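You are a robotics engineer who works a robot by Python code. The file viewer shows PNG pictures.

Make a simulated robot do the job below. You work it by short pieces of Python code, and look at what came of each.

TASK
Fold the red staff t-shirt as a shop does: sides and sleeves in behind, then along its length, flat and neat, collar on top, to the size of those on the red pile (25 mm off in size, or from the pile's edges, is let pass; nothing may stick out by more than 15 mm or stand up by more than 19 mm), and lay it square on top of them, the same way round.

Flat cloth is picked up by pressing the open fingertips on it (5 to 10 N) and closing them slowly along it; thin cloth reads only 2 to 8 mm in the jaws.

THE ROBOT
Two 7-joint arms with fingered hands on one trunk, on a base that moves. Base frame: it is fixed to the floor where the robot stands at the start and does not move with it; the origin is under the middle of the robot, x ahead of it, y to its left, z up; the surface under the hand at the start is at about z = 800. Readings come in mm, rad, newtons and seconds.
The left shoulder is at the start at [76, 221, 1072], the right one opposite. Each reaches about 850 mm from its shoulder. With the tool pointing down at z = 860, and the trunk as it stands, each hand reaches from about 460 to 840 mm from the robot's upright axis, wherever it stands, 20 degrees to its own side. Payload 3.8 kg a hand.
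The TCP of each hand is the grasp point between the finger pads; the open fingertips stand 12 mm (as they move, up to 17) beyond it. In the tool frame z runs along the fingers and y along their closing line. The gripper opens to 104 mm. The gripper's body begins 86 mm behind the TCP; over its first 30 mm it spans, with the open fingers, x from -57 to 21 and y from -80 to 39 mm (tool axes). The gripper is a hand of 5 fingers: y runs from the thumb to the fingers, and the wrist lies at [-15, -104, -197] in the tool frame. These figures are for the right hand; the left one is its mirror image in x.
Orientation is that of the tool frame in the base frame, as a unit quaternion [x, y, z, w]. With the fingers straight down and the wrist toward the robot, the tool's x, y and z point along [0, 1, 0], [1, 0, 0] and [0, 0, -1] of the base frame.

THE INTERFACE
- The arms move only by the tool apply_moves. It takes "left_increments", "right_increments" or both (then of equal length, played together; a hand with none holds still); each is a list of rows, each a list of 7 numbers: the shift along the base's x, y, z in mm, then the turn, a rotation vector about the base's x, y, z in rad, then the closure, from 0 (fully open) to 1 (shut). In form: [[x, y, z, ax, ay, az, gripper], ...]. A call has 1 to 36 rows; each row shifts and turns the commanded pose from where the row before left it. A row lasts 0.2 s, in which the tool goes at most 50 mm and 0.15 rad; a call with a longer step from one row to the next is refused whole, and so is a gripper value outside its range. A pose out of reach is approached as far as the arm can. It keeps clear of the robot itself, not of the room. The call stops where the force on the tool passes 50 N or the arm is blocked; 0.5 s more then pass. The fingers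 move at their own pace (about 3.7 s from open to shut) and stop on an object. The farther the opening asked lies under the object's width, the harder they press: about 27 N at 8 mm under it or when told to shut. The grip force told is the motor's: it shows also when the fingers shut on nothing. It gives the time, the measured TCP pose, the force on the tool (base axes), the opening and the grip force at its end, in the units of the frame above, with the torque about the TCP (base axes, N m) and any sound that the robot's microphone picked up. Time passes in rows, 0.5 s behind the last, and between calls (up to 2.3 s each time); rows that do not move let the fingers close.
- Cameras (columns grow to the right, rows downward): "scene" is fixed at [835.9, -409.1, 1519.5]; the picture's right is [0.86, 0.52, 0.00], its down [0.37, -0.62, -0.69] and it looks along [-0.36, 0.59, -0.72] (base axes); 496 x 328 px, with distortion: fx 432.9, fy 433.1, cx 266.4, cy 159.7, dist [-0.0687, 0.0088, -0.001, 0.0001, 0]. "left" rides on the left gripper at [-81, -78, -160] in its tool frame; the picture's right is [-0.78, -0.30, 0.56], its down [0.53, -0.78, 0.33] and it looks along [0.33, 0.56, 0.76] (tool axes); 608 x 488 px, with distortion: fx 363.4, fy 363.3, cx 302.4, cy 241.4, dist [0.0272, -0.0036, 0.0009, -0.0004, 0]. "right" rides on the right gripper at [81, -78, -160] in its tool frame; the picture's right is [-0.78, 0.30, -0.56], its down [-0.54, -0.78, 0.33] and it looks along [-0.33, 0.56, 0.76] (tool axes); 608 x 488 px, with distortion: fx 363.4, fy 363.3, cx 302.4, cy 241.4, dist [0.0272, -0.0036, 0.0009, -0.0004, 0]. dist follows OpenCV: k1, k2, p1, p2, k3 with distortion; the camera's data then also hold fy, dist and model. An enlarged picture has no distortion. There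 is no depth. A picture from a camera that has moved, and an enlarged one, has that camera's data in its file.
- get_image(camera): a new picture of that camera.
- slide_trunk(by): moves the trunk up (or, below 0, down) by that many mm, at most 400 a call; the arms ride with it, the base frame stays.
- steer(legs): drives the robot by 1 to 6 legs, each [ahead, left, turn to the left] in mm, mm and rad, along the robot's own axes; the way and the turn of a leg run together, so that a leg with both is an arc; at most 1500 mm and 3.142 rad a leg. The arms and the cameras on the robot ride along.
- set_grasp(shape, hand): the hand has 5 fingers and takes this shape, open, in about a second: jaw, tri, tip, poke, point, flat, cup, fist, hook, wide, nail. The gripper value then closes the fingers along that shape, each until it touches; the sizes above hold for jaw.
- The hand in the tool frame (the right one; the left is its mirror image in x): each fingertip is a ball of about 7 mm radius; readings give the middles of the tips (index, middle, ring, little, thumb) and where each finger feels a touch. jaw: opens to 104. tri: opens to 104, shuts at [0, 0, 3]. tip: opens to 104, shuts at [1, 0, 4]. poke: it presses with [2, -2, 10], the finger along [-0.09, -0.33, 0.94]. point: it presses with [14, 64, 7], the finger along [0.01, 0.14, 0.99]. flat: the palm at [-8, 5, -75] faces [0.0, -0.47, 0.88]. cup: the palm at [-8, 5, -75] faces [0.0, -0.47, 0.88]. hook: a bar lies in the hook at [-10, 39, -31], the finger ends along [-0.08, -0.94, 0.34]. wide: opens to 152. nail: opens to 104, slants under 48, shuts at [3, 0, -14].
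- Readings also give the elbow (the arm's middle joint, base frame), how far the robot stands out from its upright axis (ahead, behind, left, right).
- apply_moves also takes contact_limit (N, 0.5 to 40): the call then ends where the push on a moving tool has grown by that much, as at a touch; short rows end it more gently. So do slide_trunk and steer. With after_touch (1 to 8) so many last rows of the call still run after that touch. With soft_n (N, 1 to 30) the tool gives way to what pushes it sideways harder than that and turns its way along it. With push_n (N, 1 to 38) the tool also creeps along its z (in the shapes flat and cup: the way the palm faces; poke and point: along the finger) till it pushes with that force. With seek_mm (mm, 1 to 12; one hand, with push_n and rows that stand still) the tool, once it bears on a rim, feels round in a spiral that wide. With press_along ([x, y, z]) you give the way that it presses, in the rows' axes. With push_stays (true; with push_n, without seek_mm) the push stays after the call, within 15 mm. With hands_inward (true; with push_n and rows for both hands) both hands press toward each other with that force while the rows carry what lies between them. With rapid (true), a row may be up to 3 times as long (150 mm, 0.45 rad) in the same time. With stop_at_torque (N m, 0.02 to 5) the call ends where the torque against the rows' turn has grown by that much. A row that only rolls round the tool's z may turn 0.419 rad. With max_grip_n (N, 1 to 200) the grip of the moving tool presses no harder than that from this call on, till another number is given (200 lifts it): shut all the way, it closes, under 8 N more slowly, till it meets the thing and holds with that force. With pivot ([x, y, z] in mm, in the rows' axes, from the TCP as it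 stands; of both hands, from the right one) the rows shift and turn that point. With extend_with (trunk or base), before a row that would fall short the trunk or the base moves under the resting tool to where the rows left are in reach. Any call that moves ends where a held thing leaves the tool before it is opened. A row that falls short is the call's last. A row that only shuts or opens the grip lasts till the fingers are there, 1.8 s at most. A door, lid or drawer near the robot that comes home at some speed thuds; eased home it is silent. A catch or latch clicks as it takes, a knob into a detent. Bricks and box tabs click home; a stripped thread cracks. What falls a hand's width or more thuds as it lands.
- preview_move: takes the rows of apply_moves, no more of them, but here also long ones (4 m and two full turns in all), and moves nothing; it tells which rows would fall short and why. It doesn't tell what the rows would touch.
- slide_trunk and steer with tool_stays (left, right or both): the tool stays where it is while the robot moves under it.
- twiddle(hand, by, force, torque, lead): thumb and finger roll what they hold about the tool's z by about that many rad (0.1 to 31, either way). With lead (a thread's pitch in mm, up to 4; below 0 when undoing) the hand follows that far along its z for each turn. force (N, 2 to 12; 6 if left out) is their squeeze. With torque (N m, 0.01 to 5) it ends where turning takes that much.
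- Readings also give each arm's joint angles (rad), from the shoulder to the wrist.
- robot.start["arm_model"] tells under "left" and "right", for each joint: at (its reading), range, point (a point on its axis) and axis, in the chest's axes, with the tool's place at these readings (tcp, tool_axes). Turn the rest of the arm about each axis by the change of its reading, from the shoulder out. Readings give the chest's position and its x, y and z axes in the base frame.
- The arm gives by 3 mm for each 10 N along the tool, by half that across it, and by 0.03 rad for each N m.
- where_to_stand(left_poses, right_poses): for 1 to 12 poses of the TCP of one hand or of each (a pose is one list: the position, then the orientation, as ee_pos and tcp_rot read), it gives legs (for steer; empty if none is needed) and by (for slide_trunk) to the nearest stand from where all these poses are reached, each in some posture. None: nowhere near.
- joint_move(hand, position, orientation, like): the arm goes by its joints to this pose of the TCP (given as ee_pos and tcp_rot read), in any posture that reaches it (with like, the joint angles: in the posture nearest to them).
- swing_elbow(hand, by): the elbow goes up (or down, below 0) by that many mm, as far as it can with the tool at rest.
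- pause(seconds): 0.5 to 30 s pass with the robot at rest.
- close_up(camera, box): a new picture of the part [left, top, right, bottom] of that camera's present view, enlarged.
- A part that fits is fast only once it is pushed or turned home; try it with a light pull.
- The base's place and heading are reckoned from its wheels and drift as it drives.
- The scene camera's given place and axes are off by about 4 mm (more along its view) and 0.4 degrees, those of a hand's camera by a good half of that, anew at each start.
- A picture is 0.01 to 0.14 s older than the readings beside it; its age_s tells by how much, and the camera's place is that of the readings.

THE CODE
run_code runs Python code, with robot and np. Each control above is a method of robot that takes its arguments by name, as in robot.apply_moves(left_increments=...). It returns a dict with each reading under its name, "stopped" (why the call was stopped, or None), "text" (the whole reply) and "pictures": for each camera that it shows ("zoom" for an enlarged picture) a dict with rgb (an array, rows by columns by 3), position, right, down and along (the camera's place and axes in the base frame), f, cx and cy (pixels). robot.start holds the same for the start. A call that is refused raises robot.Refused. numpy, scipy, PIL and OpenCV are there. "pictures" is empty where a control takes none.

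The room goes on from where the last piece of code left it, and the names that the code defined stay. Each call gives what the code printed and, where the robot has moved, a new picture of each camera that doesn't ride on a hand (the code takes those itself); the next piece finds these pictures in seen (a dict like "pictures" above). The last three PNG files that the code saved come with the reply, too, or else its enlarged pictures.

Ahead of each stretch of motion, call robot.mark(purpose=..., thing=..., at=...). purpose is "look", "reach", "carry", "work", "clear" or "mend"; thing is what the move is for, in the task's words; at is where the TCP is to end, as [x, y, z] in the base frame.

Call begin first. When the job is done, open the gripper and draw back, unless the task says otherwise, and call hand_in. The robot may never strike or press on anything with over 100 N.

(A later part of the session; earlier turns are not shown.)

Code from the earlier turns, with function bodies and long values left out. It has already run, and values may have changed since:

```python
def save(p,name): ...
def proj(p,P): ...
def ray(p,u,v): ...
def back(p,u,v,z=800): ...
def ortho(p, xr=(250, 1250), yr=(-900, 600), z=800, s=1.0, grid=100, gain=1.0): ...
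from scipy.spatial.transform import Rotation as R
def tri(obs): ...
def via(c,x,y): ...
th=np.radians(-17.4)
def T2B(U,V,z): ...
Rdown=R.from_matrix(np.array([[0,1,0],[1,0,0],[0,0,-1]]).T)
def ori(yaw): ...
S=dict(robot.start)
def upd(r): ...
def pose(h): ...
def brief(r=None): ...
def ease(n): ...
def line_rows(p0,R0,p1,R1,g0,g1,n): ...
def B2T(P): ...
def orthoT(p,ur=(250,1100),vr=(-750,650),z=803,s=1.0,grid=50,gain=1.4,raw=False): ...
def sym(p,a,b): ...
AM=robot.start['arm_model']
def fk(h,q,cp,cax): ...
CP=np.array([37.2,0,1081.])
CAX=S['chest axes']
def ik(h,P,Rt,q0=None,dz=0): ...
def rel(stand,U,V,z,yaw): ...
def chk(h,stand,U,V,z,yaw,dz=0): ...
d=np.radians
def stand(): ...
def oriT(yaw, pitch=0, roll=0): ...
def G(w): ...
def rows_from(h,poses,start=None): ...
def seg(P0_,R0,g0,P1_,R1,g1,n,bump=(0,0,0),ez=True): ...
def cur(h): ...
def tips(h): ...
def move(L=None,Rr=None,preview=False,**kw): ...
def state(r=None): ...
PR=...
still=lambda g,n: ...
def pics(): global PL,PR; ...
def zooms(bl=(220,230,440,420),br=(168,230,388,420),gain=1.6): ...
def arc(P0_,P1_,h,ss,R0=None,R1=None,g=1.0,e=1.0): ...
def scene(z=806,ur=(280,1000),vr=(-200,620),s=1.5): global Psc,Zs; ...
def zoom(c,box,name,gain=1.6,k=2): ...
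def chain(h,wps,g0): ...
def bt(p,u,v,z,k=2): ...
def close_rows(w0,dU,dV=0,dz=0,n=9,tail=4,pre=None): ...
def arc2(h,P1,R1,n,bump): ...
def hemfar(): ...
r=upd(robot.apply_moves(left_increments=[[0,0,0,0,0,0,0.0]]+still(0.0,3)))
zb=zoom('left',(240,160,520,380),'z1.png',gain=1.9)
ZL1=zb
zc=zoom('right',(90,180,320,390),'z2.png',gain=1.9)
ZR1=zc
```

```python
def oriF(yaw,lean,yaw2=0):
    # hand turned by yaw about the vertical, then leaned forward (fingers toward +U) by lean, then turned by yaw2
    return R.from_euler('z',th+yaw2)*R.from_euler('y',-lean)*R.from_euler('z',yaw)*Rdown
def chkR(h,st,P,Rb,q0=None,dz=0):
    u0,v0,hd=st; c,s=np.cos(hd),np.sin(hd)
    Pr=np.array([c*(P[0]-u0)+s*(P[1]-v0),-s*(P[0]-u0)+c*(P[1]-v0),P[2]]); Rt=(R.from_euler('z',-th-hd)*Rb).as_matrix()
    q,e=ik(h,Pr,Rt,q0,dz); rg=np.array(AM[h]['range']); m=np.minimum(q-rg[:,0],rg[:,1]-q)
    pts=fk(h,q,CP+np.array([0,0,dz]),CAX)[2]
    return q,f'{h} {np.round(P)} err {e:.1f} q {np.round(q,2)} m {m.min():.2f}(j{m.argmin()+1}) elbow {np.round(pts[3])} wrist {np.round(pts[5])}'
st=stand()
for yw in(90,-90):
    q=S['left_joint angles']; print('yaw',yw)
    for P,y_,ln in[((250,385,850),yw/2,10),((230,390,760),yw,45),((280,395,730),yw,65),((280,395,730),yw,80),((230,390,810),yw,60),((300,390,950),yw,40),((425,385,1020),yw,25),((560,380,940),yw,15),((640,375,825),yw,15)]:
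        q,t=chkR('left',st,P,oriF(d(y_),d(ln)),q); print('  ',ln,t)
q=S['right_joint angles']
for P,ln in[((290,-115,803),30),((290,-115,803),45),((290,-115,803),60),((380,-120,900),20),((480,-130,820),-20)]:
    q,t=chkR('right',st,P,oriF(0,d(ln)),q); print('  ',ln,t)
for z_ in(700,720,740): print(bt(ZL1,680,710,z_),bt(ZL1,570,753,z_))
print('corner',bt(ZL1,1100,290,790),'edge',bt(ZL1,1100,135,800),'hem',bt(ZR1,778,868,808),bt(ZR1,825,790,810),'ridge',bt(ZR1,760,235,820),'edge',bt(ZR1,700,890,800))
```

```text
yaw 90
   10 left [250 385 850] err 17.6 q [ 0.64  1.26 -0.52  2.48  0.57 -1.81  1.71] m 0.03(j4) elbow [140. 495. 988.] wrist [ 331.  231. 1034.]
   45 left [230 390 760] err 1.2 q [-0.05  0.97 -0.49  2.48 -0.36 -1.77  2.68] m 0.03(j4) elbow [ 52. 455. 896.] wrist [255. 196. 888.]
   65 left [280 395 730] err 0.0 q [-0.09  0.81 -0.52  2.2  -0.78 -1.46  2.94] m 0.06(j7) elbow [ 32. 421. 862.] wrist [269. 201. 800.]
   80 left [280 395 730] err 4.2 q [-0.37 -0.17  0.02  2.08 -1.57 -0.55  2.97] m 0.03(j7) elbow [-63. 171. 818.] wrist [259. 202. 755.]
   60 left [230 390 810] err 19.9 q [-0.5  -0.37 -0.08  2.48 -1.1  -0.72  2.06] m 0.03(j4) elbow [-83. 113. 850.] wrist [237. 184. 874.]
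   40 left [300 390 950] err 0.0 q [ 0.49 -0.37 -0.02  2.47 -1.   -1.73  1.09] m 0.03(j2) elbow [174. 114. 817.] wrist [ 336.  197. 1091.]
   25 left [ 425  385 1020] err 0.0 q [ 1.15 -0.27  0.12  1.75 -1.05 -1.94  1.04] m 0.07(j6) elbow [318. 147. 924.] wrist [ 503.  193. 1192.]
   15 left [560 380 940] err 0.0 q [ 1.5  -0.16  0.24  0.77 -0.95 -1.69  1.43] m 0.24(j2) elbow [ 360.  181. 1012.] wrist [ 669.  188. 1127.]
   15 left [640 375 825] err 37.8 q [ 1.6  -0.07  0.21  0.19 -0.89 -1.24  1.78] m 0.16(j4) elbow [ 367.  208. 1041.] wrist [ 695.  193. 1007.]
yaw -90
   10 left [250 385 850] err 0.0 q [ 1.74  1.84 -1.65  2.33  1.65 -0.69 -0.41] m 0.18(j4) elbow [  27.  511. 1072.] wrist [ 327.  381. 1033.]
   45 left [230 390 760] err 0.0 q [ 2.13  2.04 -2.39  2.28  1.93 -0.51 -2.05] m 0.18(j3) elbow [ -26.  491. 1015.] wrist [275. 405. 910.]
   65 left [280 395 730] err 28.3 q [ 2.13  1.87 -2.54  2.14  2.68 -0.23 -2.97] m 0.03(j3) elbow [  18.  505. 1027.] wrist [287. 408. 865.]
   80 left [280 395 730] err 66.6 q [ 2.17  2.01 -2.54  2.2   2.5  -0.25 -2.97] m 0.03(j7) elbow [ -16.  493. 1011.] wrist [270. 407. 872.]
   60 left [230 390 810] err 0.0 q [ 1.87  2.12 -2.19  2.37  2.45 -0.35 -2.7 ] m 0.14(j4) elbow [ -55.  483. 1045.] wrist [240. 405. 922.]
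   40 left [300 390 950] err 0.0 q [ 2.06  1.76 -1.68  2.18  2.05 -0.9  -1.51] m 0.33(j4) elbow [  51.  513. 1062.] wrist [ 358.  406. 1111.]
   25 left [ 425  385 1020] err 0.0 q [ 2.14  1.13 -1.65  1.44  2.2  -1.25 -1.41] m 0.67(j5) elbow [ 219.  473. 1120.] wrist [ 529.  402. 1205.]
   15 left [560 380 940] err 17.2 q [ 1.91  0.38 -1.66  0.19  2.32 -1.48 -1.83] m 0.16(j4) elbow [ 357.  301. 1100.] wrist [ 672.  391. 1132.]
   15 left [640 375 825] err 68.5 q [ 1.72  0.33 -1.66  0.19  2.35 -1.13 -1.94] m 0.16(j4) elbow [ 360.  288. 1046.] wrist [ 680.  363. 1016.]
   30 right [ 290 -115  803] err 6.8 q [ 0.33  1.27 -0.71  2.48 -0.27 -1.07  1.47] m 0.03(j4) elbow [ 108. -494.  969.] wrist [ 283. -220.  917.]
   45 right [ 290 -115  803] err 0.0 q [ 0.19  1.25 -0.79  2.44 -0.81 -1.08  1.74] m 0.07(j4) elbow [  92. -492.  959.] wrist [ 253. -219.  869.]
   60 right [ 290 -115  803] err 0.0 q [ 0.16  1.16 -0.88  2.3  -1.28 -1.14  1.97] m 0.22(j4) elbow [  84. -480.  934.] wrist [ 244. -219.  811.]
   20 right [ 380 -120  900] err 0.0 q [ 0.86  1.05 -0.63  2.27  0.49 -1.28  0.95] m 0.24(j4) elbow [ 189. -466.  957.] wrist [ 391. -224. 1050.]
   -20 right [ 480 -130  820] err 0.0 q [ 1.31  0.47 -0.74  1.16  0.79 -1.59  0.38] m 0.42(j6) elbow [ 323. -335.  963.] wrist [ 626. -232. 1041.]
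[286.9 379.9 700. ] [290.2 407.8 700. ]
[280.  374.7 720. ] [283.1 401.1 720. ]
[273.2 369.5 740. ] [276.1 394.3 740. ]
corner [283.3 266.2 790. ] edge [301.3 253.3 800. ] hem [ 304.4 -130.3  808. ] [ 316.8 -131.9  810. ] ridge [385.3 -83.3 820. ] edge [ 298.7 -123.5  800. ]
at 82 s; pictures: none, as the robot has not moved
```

```python
robot.mark(purpose='mend',thing='take the near sleeve tip and hem corner through both layers',at=list(T2B(250,390,760)))
r=upd(robot.set_grasp(shape='tip',hand='left')); state(r); print(S['left_fingertips'])
st=stand()
for yw0,ln0,yw1,ln1 in((90,30,45,30),(75,35,35,28),(60,35,30,28)):
    q=S['left_joint angles']; print('yaw',yw0)
    for P,f in[((245,390,780),0),((280,390,735),0),((235,390,810),0.1),((300,385,950),0.3),((425,378,1030),0.55),((560,370,950),0.8),((654,363,825),1)]:
        q,t=chkR('left',st,P,oriF(d(yw0+(yw1-yw0)*f),d(ln0+(ln1-ln0)*f)),q); print('  ',t)
pics()
```

```text
t 82.8 stopped: None
  left [249.7 370.9 889.2] ypr [-0.  -1.3  0. ] F [-0.3, -0.1, 0.3] w 94.1 gf 0.1
  right [ 324.8 -114.2  884.8] ypr [-0.2  0.2  0.1] F [0.8, 0.2, -0.3] w 33.5 gf 0.1
[[0.5, 55.0, 4.1], [8.6, -3.1, -46.2], [26.3, -7.2, -53.3], [37.0, -8.9, -55.7], [0.2, -60.2, 0.9]]
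yaw 90
   left [245 390 780] err 0.0 q [ 1.28  1.26 -1.56  2.45  0.45 -1.89  2.94] m 0.06(j4) elbow [ 177.  490. 1014.] wrist [308. 197. 943.]
   left [280 390 735] err 0.0 q [ 1.25  1.16 -1.59  2.26  0.39 -1.79  2.94] m 0.06(j7) elbow [198. 476. 995.] wrist [343. 197. 898.]
   left [235 390 810] err 15.0 q [ 1.25  1.25 -1.44  2.48  0.47 -1.98  2.83] m 0.03(j4) elbow [ 180.  489. 1012.] wrist [309. 190. 966.]
   left [300 385 950] err 0.0 q [ 1.8   1.26 -1.46  2.45  0.79 -1.98  2.48] m 0.03(j6) elbow [ 193.  490. 1075.] wrist [ 342.  198. 1101.]
   left [ 425  378 1030] err 0.0 q [ 1.95  1.02 -1.44  1.99  0.75 -1.81  2.07] m 0.20(j6) elbow [ 252.  454. 1102.] wrist [ 451.  201. 1172.]
   left [560 370 950] err 0.0 q [ 1.83  0.76 -1.57  1.49  0.57 -1.38  1.92] m 0.63(j6) elbow [ 307.  402. 1077.] wrist [ 572.  207. 1084.]
   left [654 363 825] err 0.0 q [ 1.64  0.42 -1.65  0.82  0.46 -0.9   1.86] m 0.78(j4) elbow [ 351.  312. 1023.] wrist [657. 213. 954.]
yaw 75
   left [245 390 780] err 7.0 q [ 0.57  1.24 -1.    2.48 -0.03 -1.84  2.62] m 0.03(j4) elbow [131. 489. 966.] wrist [279. 200. 913.]
   left [280 390 735] err 0.0 q [ 0.58  1.15 -1.03  2.31 -0.09 -1.73  2.61] m 0.20(j4) elbow [138. 478. 944.] wrist [307. 204. 873.]
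   left [235 390 810] err 30.5 q [-0.    0.64 -0.32  2.48 -0.51 -1.79  1.89] m 0.03(j4) elbow [ 47. 388. 832.] wrist [289. 187. 930.]
   left [300 385 950] err 13.2 q [ 0.5   0.07 -0.08  2.48 -0.6  -1.9   0.93] m 0.03(j4) elbow [181. 240. 799.] wrist [ 333.  205. 1089.]
   left [ 425  378 1030] err 0.0 q [ 0.93  0.08 -0.06  2.07 -0.45 -1.81  0.79] m 0.20(j6) elbow [285. 244. 867.] wrist [ 433.  215. 1160.]
   left [560 370 950] err 0.0 q [ 1.    0.09 -0.08  1.54 -0.37 -1.35  0.84] m 0.49(j2) elbow [299. 245. 883.] wrist [ 562.  222. 1079.]
   left [654 363 825] err 0.0 q [ 1.15  0.08 -0.13  0.86 -0.4  -0.82  0.94] m 0.48(j2) elbow [325. 240. 919.] wrist [653. 228. 955.]
yaw 60
   left [245 390 780] err 13.1 q [ 0.13  1.19 -0.64  2.48 -0.32 -1.67  2.32] m 0.03(j4) elbow [ 87. 486. 945.] wrist [262. 212. 893.]
   left [280 390 735] err 0.0 q [ 0.18  1.11 -0.68  2.33 -0.34 -1.55  2.31] m 0.18(j4) elbow [ 91. 474. 923.] wrist [288. 218. 859.]
   left [235 390 810] err 38.7 q [-0.19  0.56 -0.23  2.48 -0.66 -1.48  1.71] m 0.03(j4) elbow [ -1. 370. 831.] wrist [271. 198. 904.]
   left [300 385 950] err 25.3 q [ 0.49 -0.37  0.06  2.48 -0.74 -1.57  0.43] m 0.03(j4) elbow [175. 117. 816.] wrist [ 334.  218. 1086.]
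   left [ 425  378 1030] err 0.0 q [ 0.92 -0.28  0.15  2.11 -0.62 -1.58  0.35] m 0.12(j2) elbow [277. 145. 872.] wrist [ 424.  229. 1154.]
   left [560 370 950] err 0.0 q [ 1.   -0.19  0.21  1.57 -0.51 -1.19  0.45] m 0.21(j2) elbow [296. 171. 884.] wrist [ 556.  233. 1076.]
   left [654 363 825] err 0.0 q [ 1.14 -0.08  0.22  0.88 -0.54 -0.72  0.62] m 0.32(j2) elbow [324. 204. 916.] wrist [649. 237. 953.]
at 85 s; pictures: scene, h.png
```

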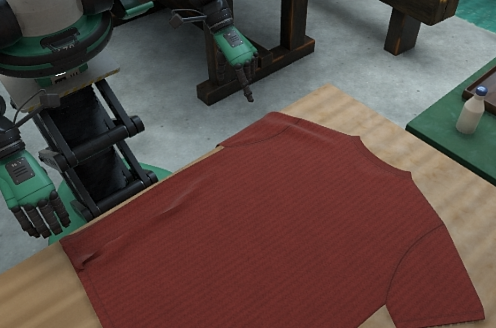

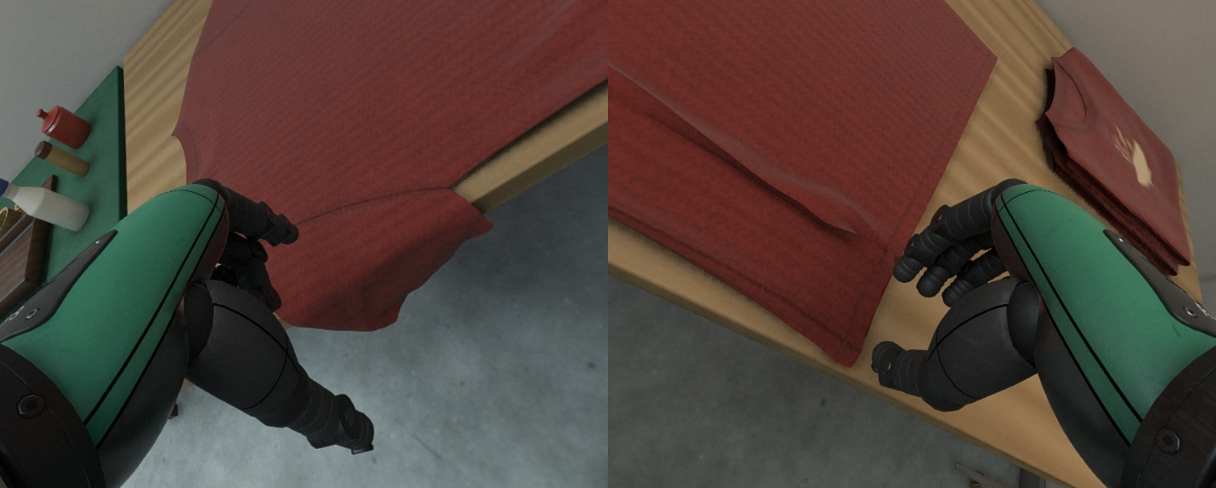

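```python
for yw0,ln0,yw1,ln1 in((-90,50,-60,15),(-75,50,-45,15)):
    q=S['left_joint angles']; print('yaw',yw0)
    for P,f in[((235,390,790),0),((280,390,735),0),((225,390,810),0.1),((300,385,950),0.3),((425,378,1030),0.55)]:
        q,t=chkR('left',st,P,oriF(d(yw0+(yw1-yw0)*f),d(ln0+(ln1-ln0)*f)),q); print('  ',t)
RB=oriF(d(-80),d(50))
L=chain('left',[((232,392,775),RB,G(50),16,dict(bump=(-5,15,15)))],0)
Rr_=chain('right',[((352,-98,830),oriT(0),G(34),16,{})],G(34))
print(move(L,Rr_,preview=True))
L2=L+seg(L[-1][0],RB,G(50),(282,390,733),RB,G(50),4)
print(move(L2,None,preview=True))
```

```text
yaw -90
   left [235 390 790] err 0.0 q [ 1.08  1.93 -1.5   2.33 -0.05  0.25  0.09] m 0.19(j4) elbow [  21.  505. 1123.] wrist [267. 405. 928.]
   left [280 390 735] err 0.0 q [ 1.1   1.68 -1.57  2.11  0.02  0.21 -0.01] m 0.41(j4) elbow [  74.  515. 1073.] wrist [312. 406. 873.]
   left [225 390 810] err 0.0 q [ 0.96  2.01 -1.35  2.38 -0.    0.27  0.19] m 0.14(j4) elbow [  15.  497. 1150.] wrist [262. 406. 953.]
   left [300 385 950] err 0.0 q [ 0.49  2.26 -0.5   2.23  0.16  0.45  0.76] m 0.28(j4) elbow [  57.  455. 1248.] wrist [ 347.  402. 1101.]
   left [ 425  378 1030] err 0.0 q [-0.05  2.47  0.02  1.67  0.29  0.69  1.15] m 0.09(j2) elbow [ 169.  402. 1284.] wrist [ 485.  394. 1192.]
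yaw -75
   left [235 390 790] err 0.0 q [ 1.46  1.96 -1.92  2.33  0.22  0.25 -0.08] m 0.19(j4) elbow [  -7.  502. 1090.] wrist [249. 406. 907.]
   left [280 390 735] err 0.0 q [ 1.64  1.7  -2.16  2.1   0.64  0.26 -0.49] m 0.40(j3) elbow [  61.  514. 1058.] wrist [294. 406. 852.]
   left [225 390 810] err 0.0 q [ 1.19  2.01 -1.63  2.39  0.42  0.26 -0.12] m 0.12(j4) elbow [  -6.  498. 1128.] wrist [243. 405. 933.]
   left [300 385 950] err 0.0 q [ 0.55  2.27 -0.6   2.31  0.56  0.33  0.53] m 0.20(j4) elbow [  45.  455. 1246.] wrist [ 326.  398. 1084.]
   left [ 425  378 1030] err 0.0 q [ 0.02  2.54 -0.09  1.8   0.59  0.51  1.09] m 0.03(j2) elbow [ 155.  390. 1299.] wrist [ 462.  387. 1178.]
left hand would fall short: row 2, 3, 4, 5, 6, 7, 8 (row 2: joint 4 at its end (1 is at the shoulder); short by 3.0 mm and 0.035 rad; another posture of the arm reaches the last pose; with extend_with the robot looks for a place from which the rows are in reach)
left fingertips at the last pose, as now bent (base frame): [[330.0, 250.0, 781.0], [311.0, 319.0, 812.0], [317.0, 324.0, 828.0], [319.0, 326.0, 841.0], [351.0, 362.0, 766.0]]
right fingertips at the last pose, as now bent (base frame): [[332.0, -200.0, 825.0], [325.0, -217.0, 826.0], [322.0, -234.0, 829.0], [320.0, -248.0, 841.0], [283.0, -192.0, 826.0]]
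left hand would fall short: row 2, 3, 4, 5, 6, 7, 8 (row 2: joint 4 at its end (1 is at the shoulder); short by 3.0 mm and 0.035 rad; another posture of the arm reaches the last pose; with extend_with the robot looks for a place from which the rows are in reach)
left fingertips at the last pose, as now bent (base frame): [[378.0, 233.0, 739.0], [359.0, 303.0, 770.0], [364.0, 307.0, 786.0], [366.0, 309.0, 799.0], [398.0, 345.0, 724.0]]
at 87 s; pictures: scene
```

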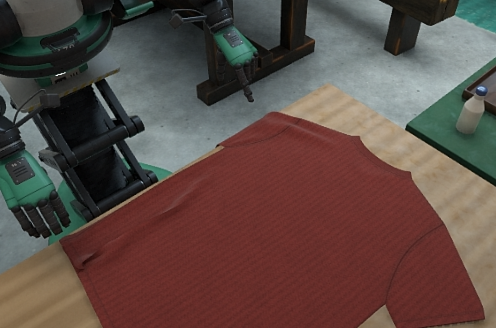

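```python
def smooth(h,wps,g0,n,ez=True):
    # spline through waypoints (P,R,g), n rows, eased in arc length
    from scipy.interpolate import PchipInterpolator,CubicSpline
    from scipy.spatial.transform import RotationSpline
    p,Rr=cur(h) if isinstance(h,str) else h
    Ps=np.array([p]+[w[0] for w in wps],float); Rs=R.concatenate([Rr]+[w[1] for w in wps]); gs=[g0]+[w[2] for w in wps]
    dl=np.maximum(np.linalg.norm(np.diff(Ps,axis=0),axis=1),[(Rs[i+1]*Rs[i].inv()).magnitude()*300 for i in range(len(wps))])
    t=np.r_[0,np.cumsum(dl)]/dl.sum(); s=(ease(n) if ez else np.arange(n+1)/n)[1:]
    Pn=PchipInterpolator(t,Ps)(s); Rn=RotationSpline(t,Rs)(s); gn=np.interp(s,t,gs)
    return [(Pn[i],Rn[i],float(gn[i])) for i in range(n)]
for yw,ln in((-80,50),(-80,42),(-70,45),(-90,45)):
    RB=oriF(d(yw),d(ln))
    L=smooth('left',[((256,400,862),oriF(d(-42),d(5)),G(80)),((235,394,778),RB,G(50))],0,17)
    L2=L+seg(L[-1][0],RB,G(50),(282,390,733),RB,G(50),3)
    L3=smooth((L2[-1][0],RB),[((235,390,800),oriF(d(yw),d(ln-8)),1),((300,385,950),oriF(d(yw+8),d(25)),1),((425,378,1030),oriF(d(yw+16),d(15)),1)],1,14)
    print(yw,ln,move(L2+L3,None,preview=True))
```

```text
-80 50 left hand would fall short: row 20 (row 20: joint 3, 5 at its end (1 is at the shoulder); short by 7.0 mm and 0.0 rad; another posture of the arm reaches the last pose; with extend_with the robot looks for a place from which the rows are in reach)
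left fingertips at the last pose, as now bent (base frame): [[527.0, 178.0, 1034.0], [515.0, 242.0, 1077.0], [528.0, 249.0, 1088.0], [537.0, 252.0, 1098.0], [511.0, 291.0, 1023.0]]
-80 42 every row is in reach
-70 45 left hand would fall short: row 20 (row 20: joint 3, 5 at its end (1 is at the shoulder); short by 11.0 mm and 0.0 rad; another posture of the arm reaches the last pose; with extend_with the robot looks for a place from which the rows are in reach)
left fingertips at the last pose, as now bent (base frame): [[536.0, 180.0, 1036.0], [514.0, 244.0, 1077.0], [526.0, 253.0, 1088.0], [534.0, 258.0, 1097.0], [501.0, 289.0, 1020.0]]
-90 45 every row is in reach
at 89 s; pictures: scene
```

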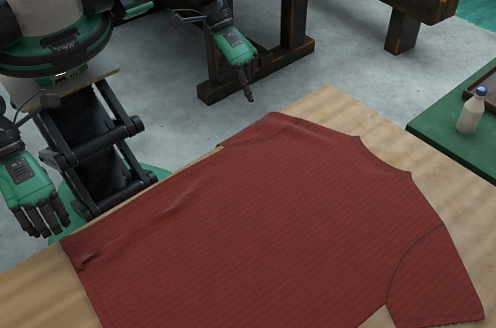

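```python
RB=oriF(d(-90),d(45))
L=smooth('left',[((256,400,862),oriF(d(-42),d(5)),G(80)),((235,394,772),RB,G(50))],0,17)
Rr_=smooth('right',[((336,-100,850),oriT(0,d(-8)),G(34)),((337,-100,820),oriT(0,d(-8)),G(34))],G(34),17)
pv=move(L,Rr_,preview=True); print(pv)
if pv.startswith('every'):
    move(L,Rr_)
    r=upd(robot.apply_moves(right_increments=still(G(34),8),push_n=2.5)); state(r)
    pics(); print(S['left_fingertips'],S['left_joint angles'])
    zb=zoom('left',(220,130,520,400),'z1.png',gain=1.9); ZL2=zb
```

```text
every row is in reach
t 95.1 stopped: None
  left [235.  393.7 772.1] ypr [-89.9  -0.3  45. ] F [0.5, -0.2, 0.6] w 49.3 gf 0.0
  right [ 337.1 -100.5  819.5] ypr [-0.2  8.3 -0.3] F [0.4, -0.5, -0.5] w 33.5 gf 0.0
t 96.9 stopped: None
  left [234.7 393.9 771.9] ypr [-89.9  -0.4  44.9] F [0.5, -0.4, 0.6] w 49.7 gf 0.1
  right [ 336.4 -100.3  813.8] ypr [-0.1  7.9 -0.2] F [0.8, 0.7, 2.3] w 34.0 gf 0.0
[[0.1, 32.0, 4.3], [8.6, -3.6, -47.1], [25.2, -6.9, -55.6], [36.8, -8.1, -61.9], [0.6, -32.8, 3.0]] [1.819, 1.936, -2.112, 2.278, 2.15, -0.408, -2.159]
at 97 s; pictures: scene, h.png, z1.png
```

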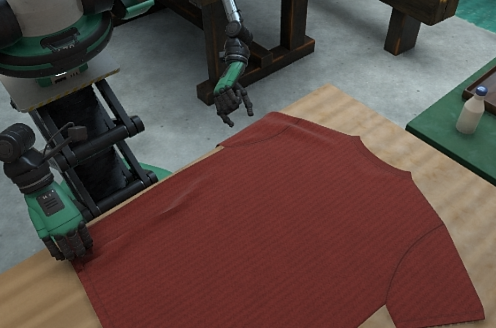

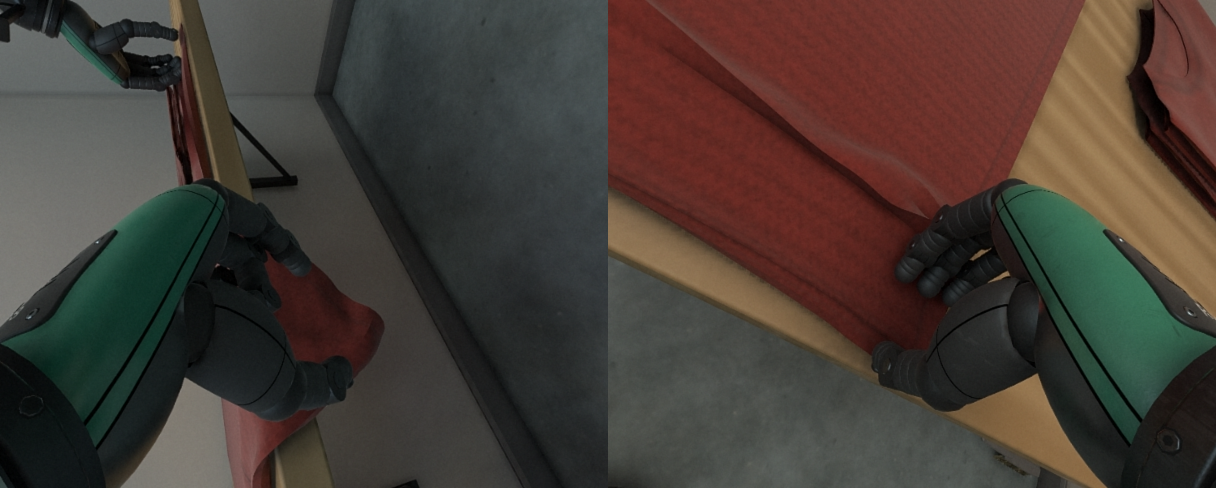

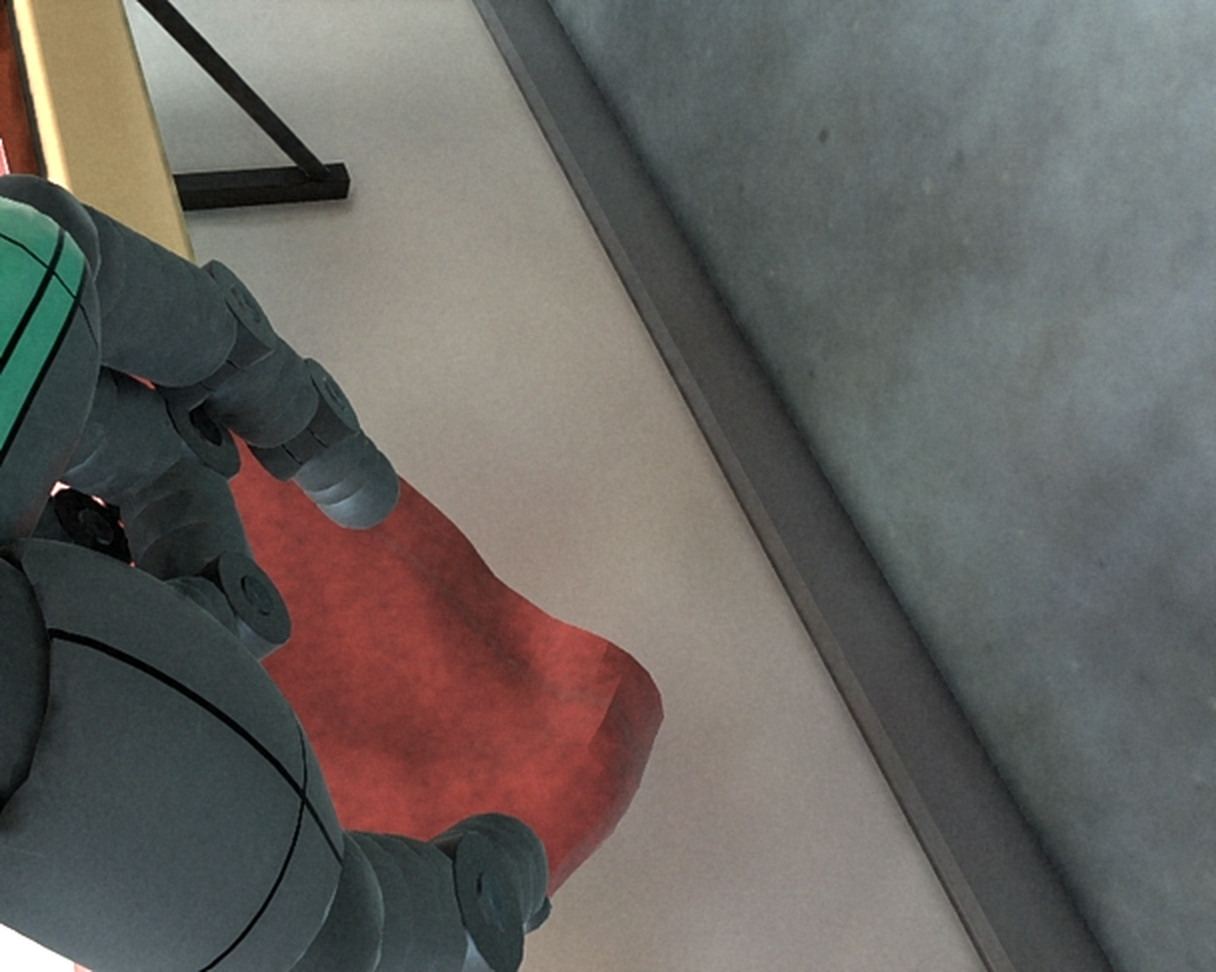

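```python
for a,b in[((680,710),(662,712)),((680,710),(640,665)),((570,753),(615,830)),((737,587),(495,578))]:
    X,e=tri([(ZL1,a[0]/2,a[1]/2),(ZL2,b[0]/2,b[1]/2)]); print(np.round(B2T(X),1),np.round(e,1))
sh=T2B(-36/8,2/8,0)
r=upd(robot.apply_moves(right_increments=[[float(sh[0]),float(sh[1]),0,0,0,0,G(34)]]*8,push_n=2)); state(r)
pics(); scene(ur=(200,950))
zoom('left',(130,0,260,130),'z2.png',gain=1.9)
```

```text
[291.  386.  700.3] [6.9 6.9]
[287.  381.1 705.1] [2.9 2.9]
[286.3 407.  721.6] [6.8 6.8]
[297.4 352.5 723.1] [1.6 1.6]
t 98.9 stopped: None
  left [234.9 393.8 772.1] ypr [-89.9  -0.3  44.9] F [0.6, -0.2, 0.6] w 49.7 gf 0.0
  right [300.7 -98.3 814.7] ypr [-0.1  8.  -0.2] F [1.4, -0.4, 0.2] w 34.7 gf 0.1
at 99 s; pictures: scene, s.png, o.png, z2.png
```

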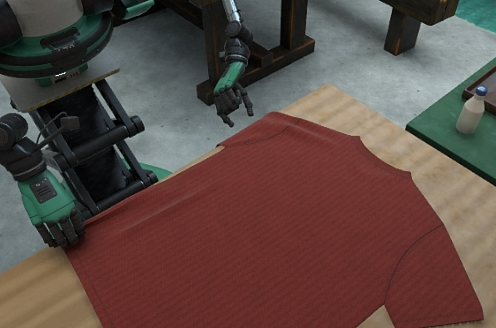

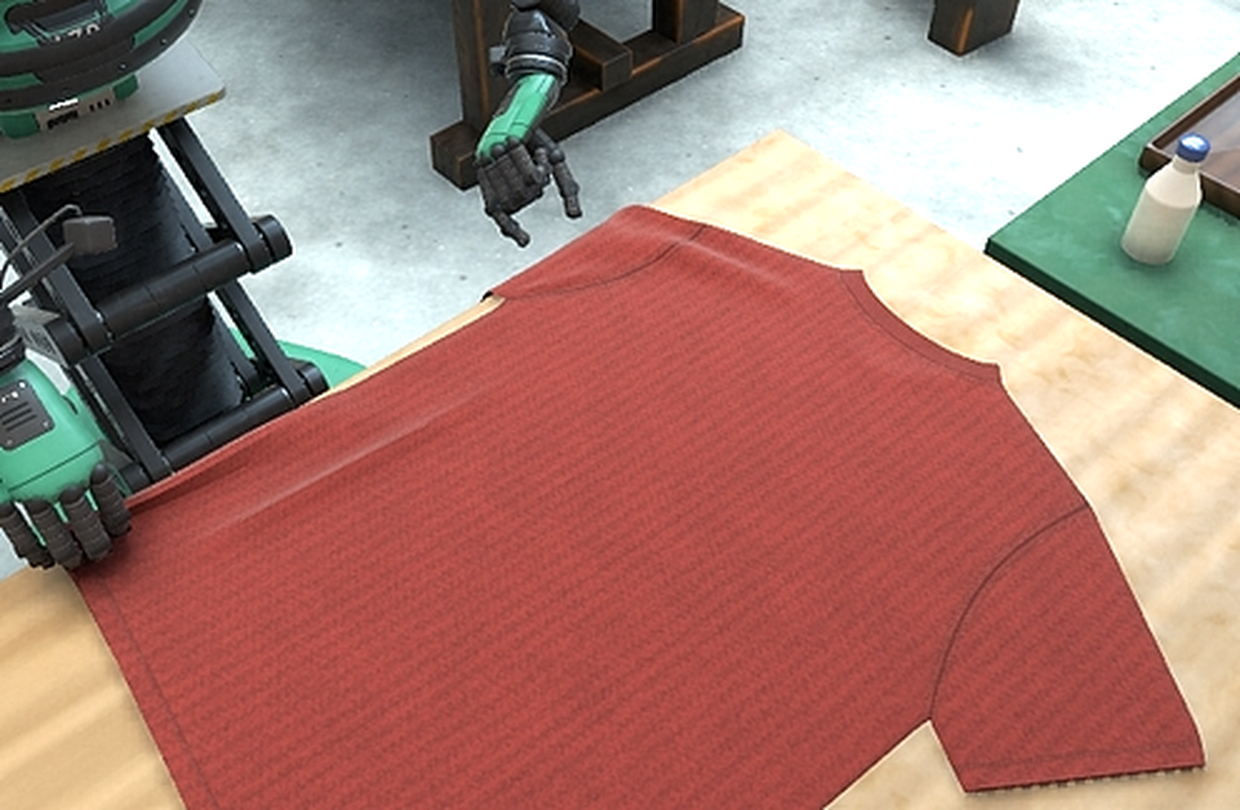

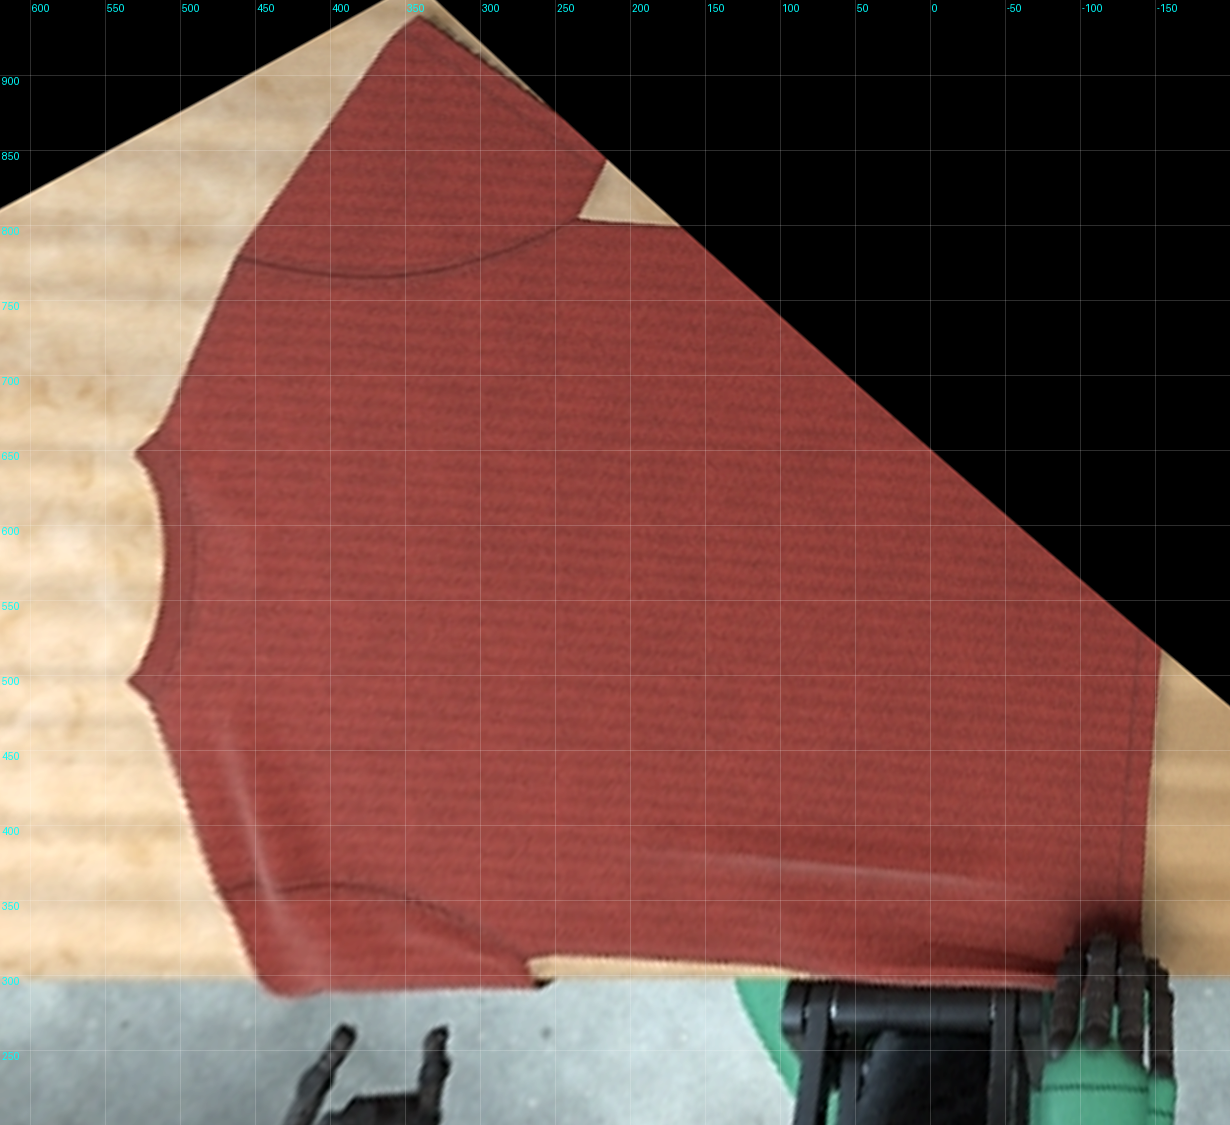

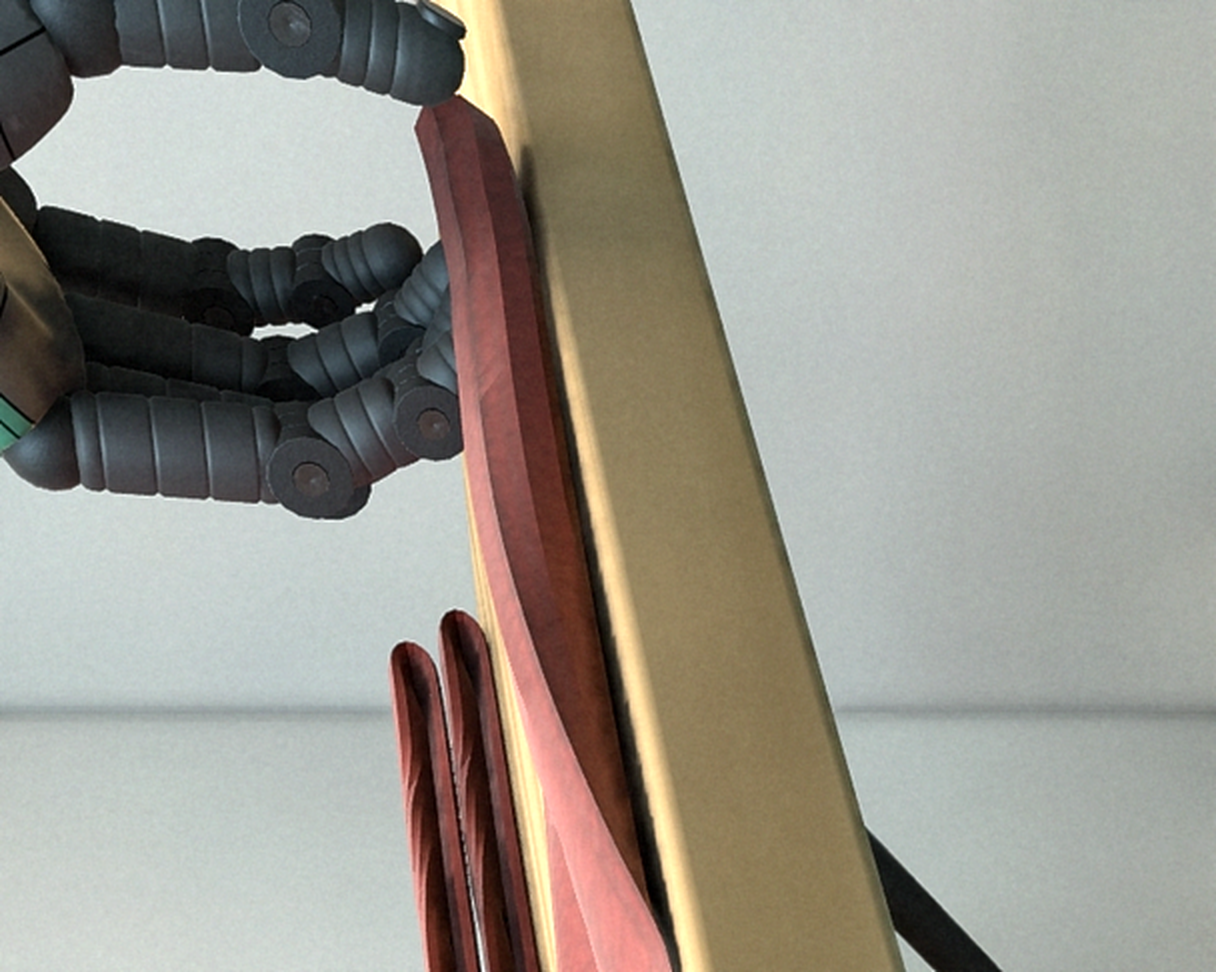

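```python
zc=zoom('right',(130,220,360,410),'z2.png',gain=1.9); ZR2=zc
orthoT(PR,ur=(240,420),vr=(-180,40),z=806,s=5,grid=20).save('o.png')
```

```text
at 99 s; pictures: z2.png, o.png
```

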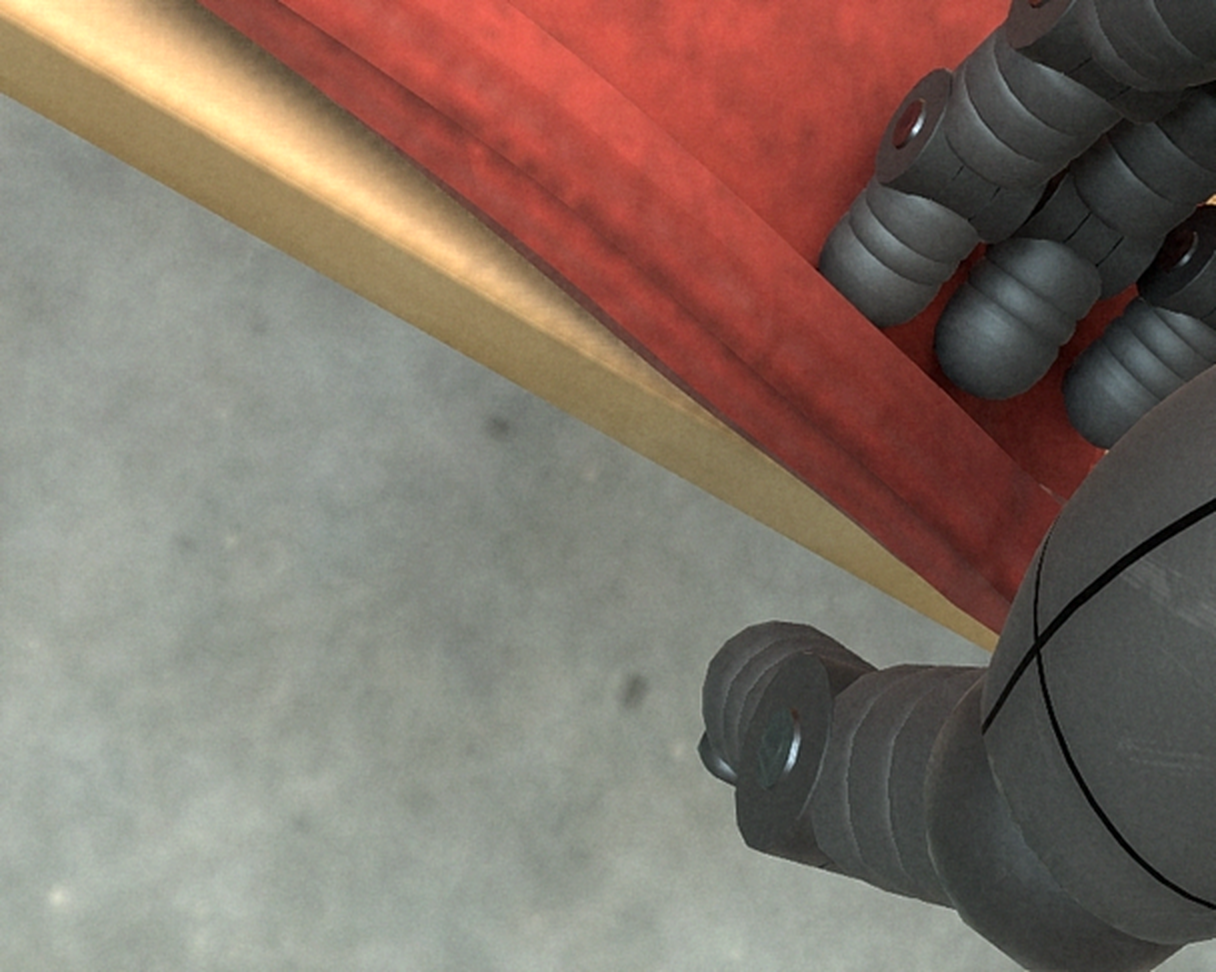

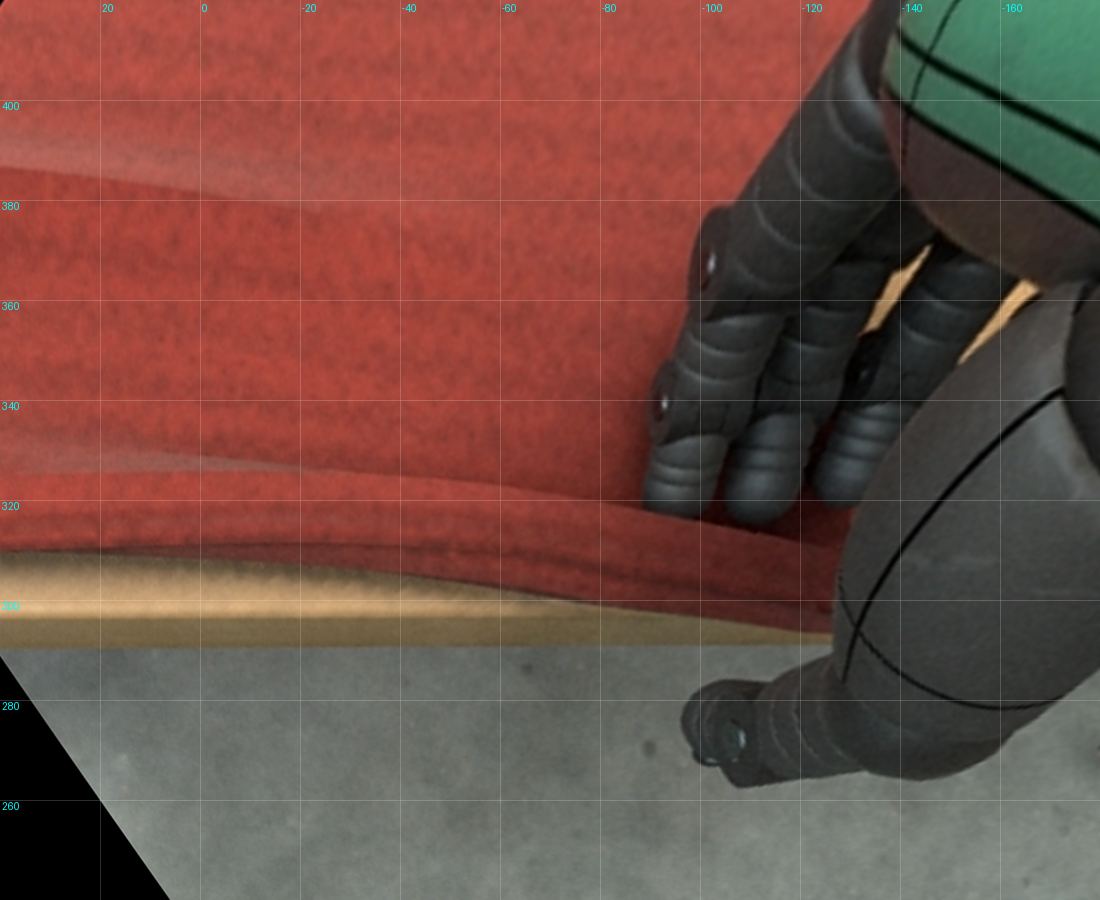

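```python
for yw,ln in((-90,52),(-95,52),(-100,55),(-90,48)):
    RB=oriF(d(yw),d(ln))
    L=smooth('left',[((287,382,720),RB,G(50))],G(50),6)
    print(yw,ln,move(L,None,preview=True).split('\n')[0])
Rr_=smooth('right',[((315,-105,845),oriT(0,d(5)),G(34)),((300,-116,828),oriT(0,d(28)),G(34)),((295,-122,808),oriT(0,d(47)),G(30))],G(34),14)
print(move(None,Rr_,preview=True).split('\n')[0])
for u0 in(-176,-226):
  for P,ln in(((315,-105,845),5),((300,-116,828),28),((295,-122,808),47),((310,-122,860),25),((395,-128,905),10)):
    print(u0,chkR('right',(u0,91,0),P,oriT(0,d(ln)),S['right_joint angles'])[1])
```

```text
-90 52 left hand would fall short: row 6 (row 6: joint 3, 5 at its end (1 is at the shoulder); short by 5.0 mm and 0.017 rad; another posture of the arm reaches the last pose; with extend_with the robot looks for a place from which the rows are in reach)
-95 52 every row is in reach
-100 55 every row is in reach
-90 48 every row is in reach
right hand would fall short: row 9 (row 9: joint 4 at its end (1 is at the shoulder); short by 6.0 mm and 0.087 rad; another posture of the arm reaches the last pose; with extend_with the robot looks for a place from which the rows are in reach)
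-176 right [ 315 -105  845] err 0.0 q [ 1.33  1.23 -1.21  2.35  0.73 -1.28  1.17] m 0.17(j4) elbow [ 190. -487. 1024.] wrist [ 370. -211. 1032.]
-176 right [ 300 -116  828] err 12.5 q [ 0.17  1.11 -0.39  2.48 -0.05 -1.07  1.17] m 0.03(j4) elbow [  95. -478.  931.] wrist [ 303. -223.  949.]
-176 right [ 295 -122  808] err 0.0 q [ 0.96  1.36 -1.58  2.43 -0.81 -1.21  1.93] m 0.08(j4) elbow [ 135. -501. 1006.] wrist [ 256. -228.  866.]
-176 right [ 310 -122  860] err 12.8 q [ 0.29  1.08 -0.3   2.48  0.22 -1.18  1.01] m 0.03(j4) elbow [ 112. -474.  928.] wrist [ 323. -230.  995.]
-176 right [ 395 -128  905] err 0.0 q [ 1.44  1.14 -1.14  2.11  0.82 -1.24  0.99] m 0.40(j4) elbow [ 216. -476. 1032.] wrist [ 434. -234. 1081.]
-226 right [ 315 -105  845] err 0.0 q [ 1.36  1.12 -1.21  2.16  0.75 -1.26  1.08] m 0.36(j4) elbow [ 219. -471. 1015.] wrist [ 420. -211. 1032.]
-226 right [ 300 -116  828] err 0.0 q [ 1.13  1.29 -1.3   2.37  0.02 -1.07  1.49] m 0.15(j4) elbow [ 165. -494. 1011.] wrist [ 341. -222.  953.]
-226 right [ 295 -122  808] err 0.0 q [ 1.01  1.28 -1.5   2.3  -0.71 -1.12  1.9 ] m 0.21(j4) elbow [ 156. -492.  993.] wrist [ 306. -228.  866.]
-226 right [ 310 -122  860] err 0.0 q [ 1.22  1.3  -1.24  2.36  0.25 -1.08  1.36] m 0.15(j4) elbow [ 168. -495. 1023.] wrist [ 358. -228.  995.]
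-226 right [ 395 -128  905] err 0.0 q [ 1.48  1.02 -1.16  1.91  0.83 -1.2   0.91] m 0.61(j4) elbow [ 246. -456. 1027.] wrist [ 484. -234. 1081.]
at 99 s; pictures: scene
```

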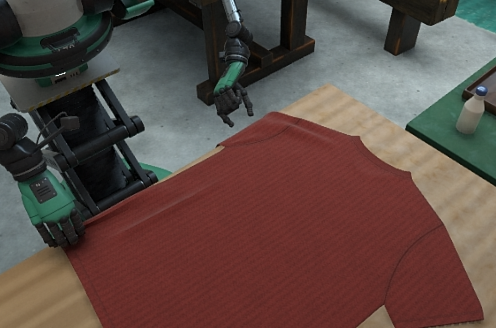

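```python
move(None,chain('right',[((312,-108,855),oriT(0,d(5)),G(40),5,{})],G(34)))
r=upd(robot.set_grasp(shape='tip',hand='right'))
r=upd(robot.steer(legs=[[-50,0,0]],tool_stays='both')); state(r); print(stand())
RB=oriF(d(-94),d(52))
L=smooth('left',[((268,384,735),RB,G(52))],G(50),15)
Rr_=smooth('right',[((292,-116,842),oriT(0,d(30)),G(55)),((282,-121,820),oriT(0,d(47)),G(32))],0,15)
pv=move(L,Rr_,preview=True); print(pv)
if pv.startswith('every'):
    move(L,Rr_); pics(); print(S['right_fingertips'])
    zb=zoom('left',(240,180,480,400),'z1.png',gain=1.9); ZL3=zb
    zc=zoom('right',(160,220,380,400),'z2.png',gain=1.9); ZR3=zc
```

```text
t 100.4 stopped: None
  left [234.8 393.6 772.2] ypr [-89.9  -0.3  44.9] F [0.3, -0.2, 0.7] w 49.7 gf 0.1
  right [ 311.8 -107.8  854.6] ypr [-0.2 -5.3 -0. ] F [0.2, 0.3, 0.0] w 39.4 gf 0.0
t 102.9 stopped: None
  left [234.2 393.3 772.6] ypr [-90.1  -0.4  44.9] F [0.5, 0.1, 0.4] w 49.7 gf 0.0
  right [ 311.  -107.6  854.1] ypr [-0.2 -5.1 -0. ] F [0.6, 0.3, -0.3] w 98.6 gf 0.1
(np.float64(-223.3713057413408), np.float64(95.47161762224653), np.float64(0.0006872898470133282))
every row is in reach
t 106.4 stopped: None
  left [268.6 384.2 734.8] ypr [-92.3   3.   51.7] F [0.4, -0.3, 0.5] w 51.1 gf 0.2
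  right [ 282.4 -120.8  820.2] ypr [ -0.1 -46.9   0.4] F [0.6, 1.6, -0.5] w 29.5 gf 0.0
[[-0.1, 21.2, 4.9], [-9.1, -3.6, -46.8], [-24.9, -7.1, -55.1], [-35.9, -8.2, -62.1], [0.4, -21.9, 2.8]]
at 106 s; pictures: scene, h.png, z1.png, z2.png
```

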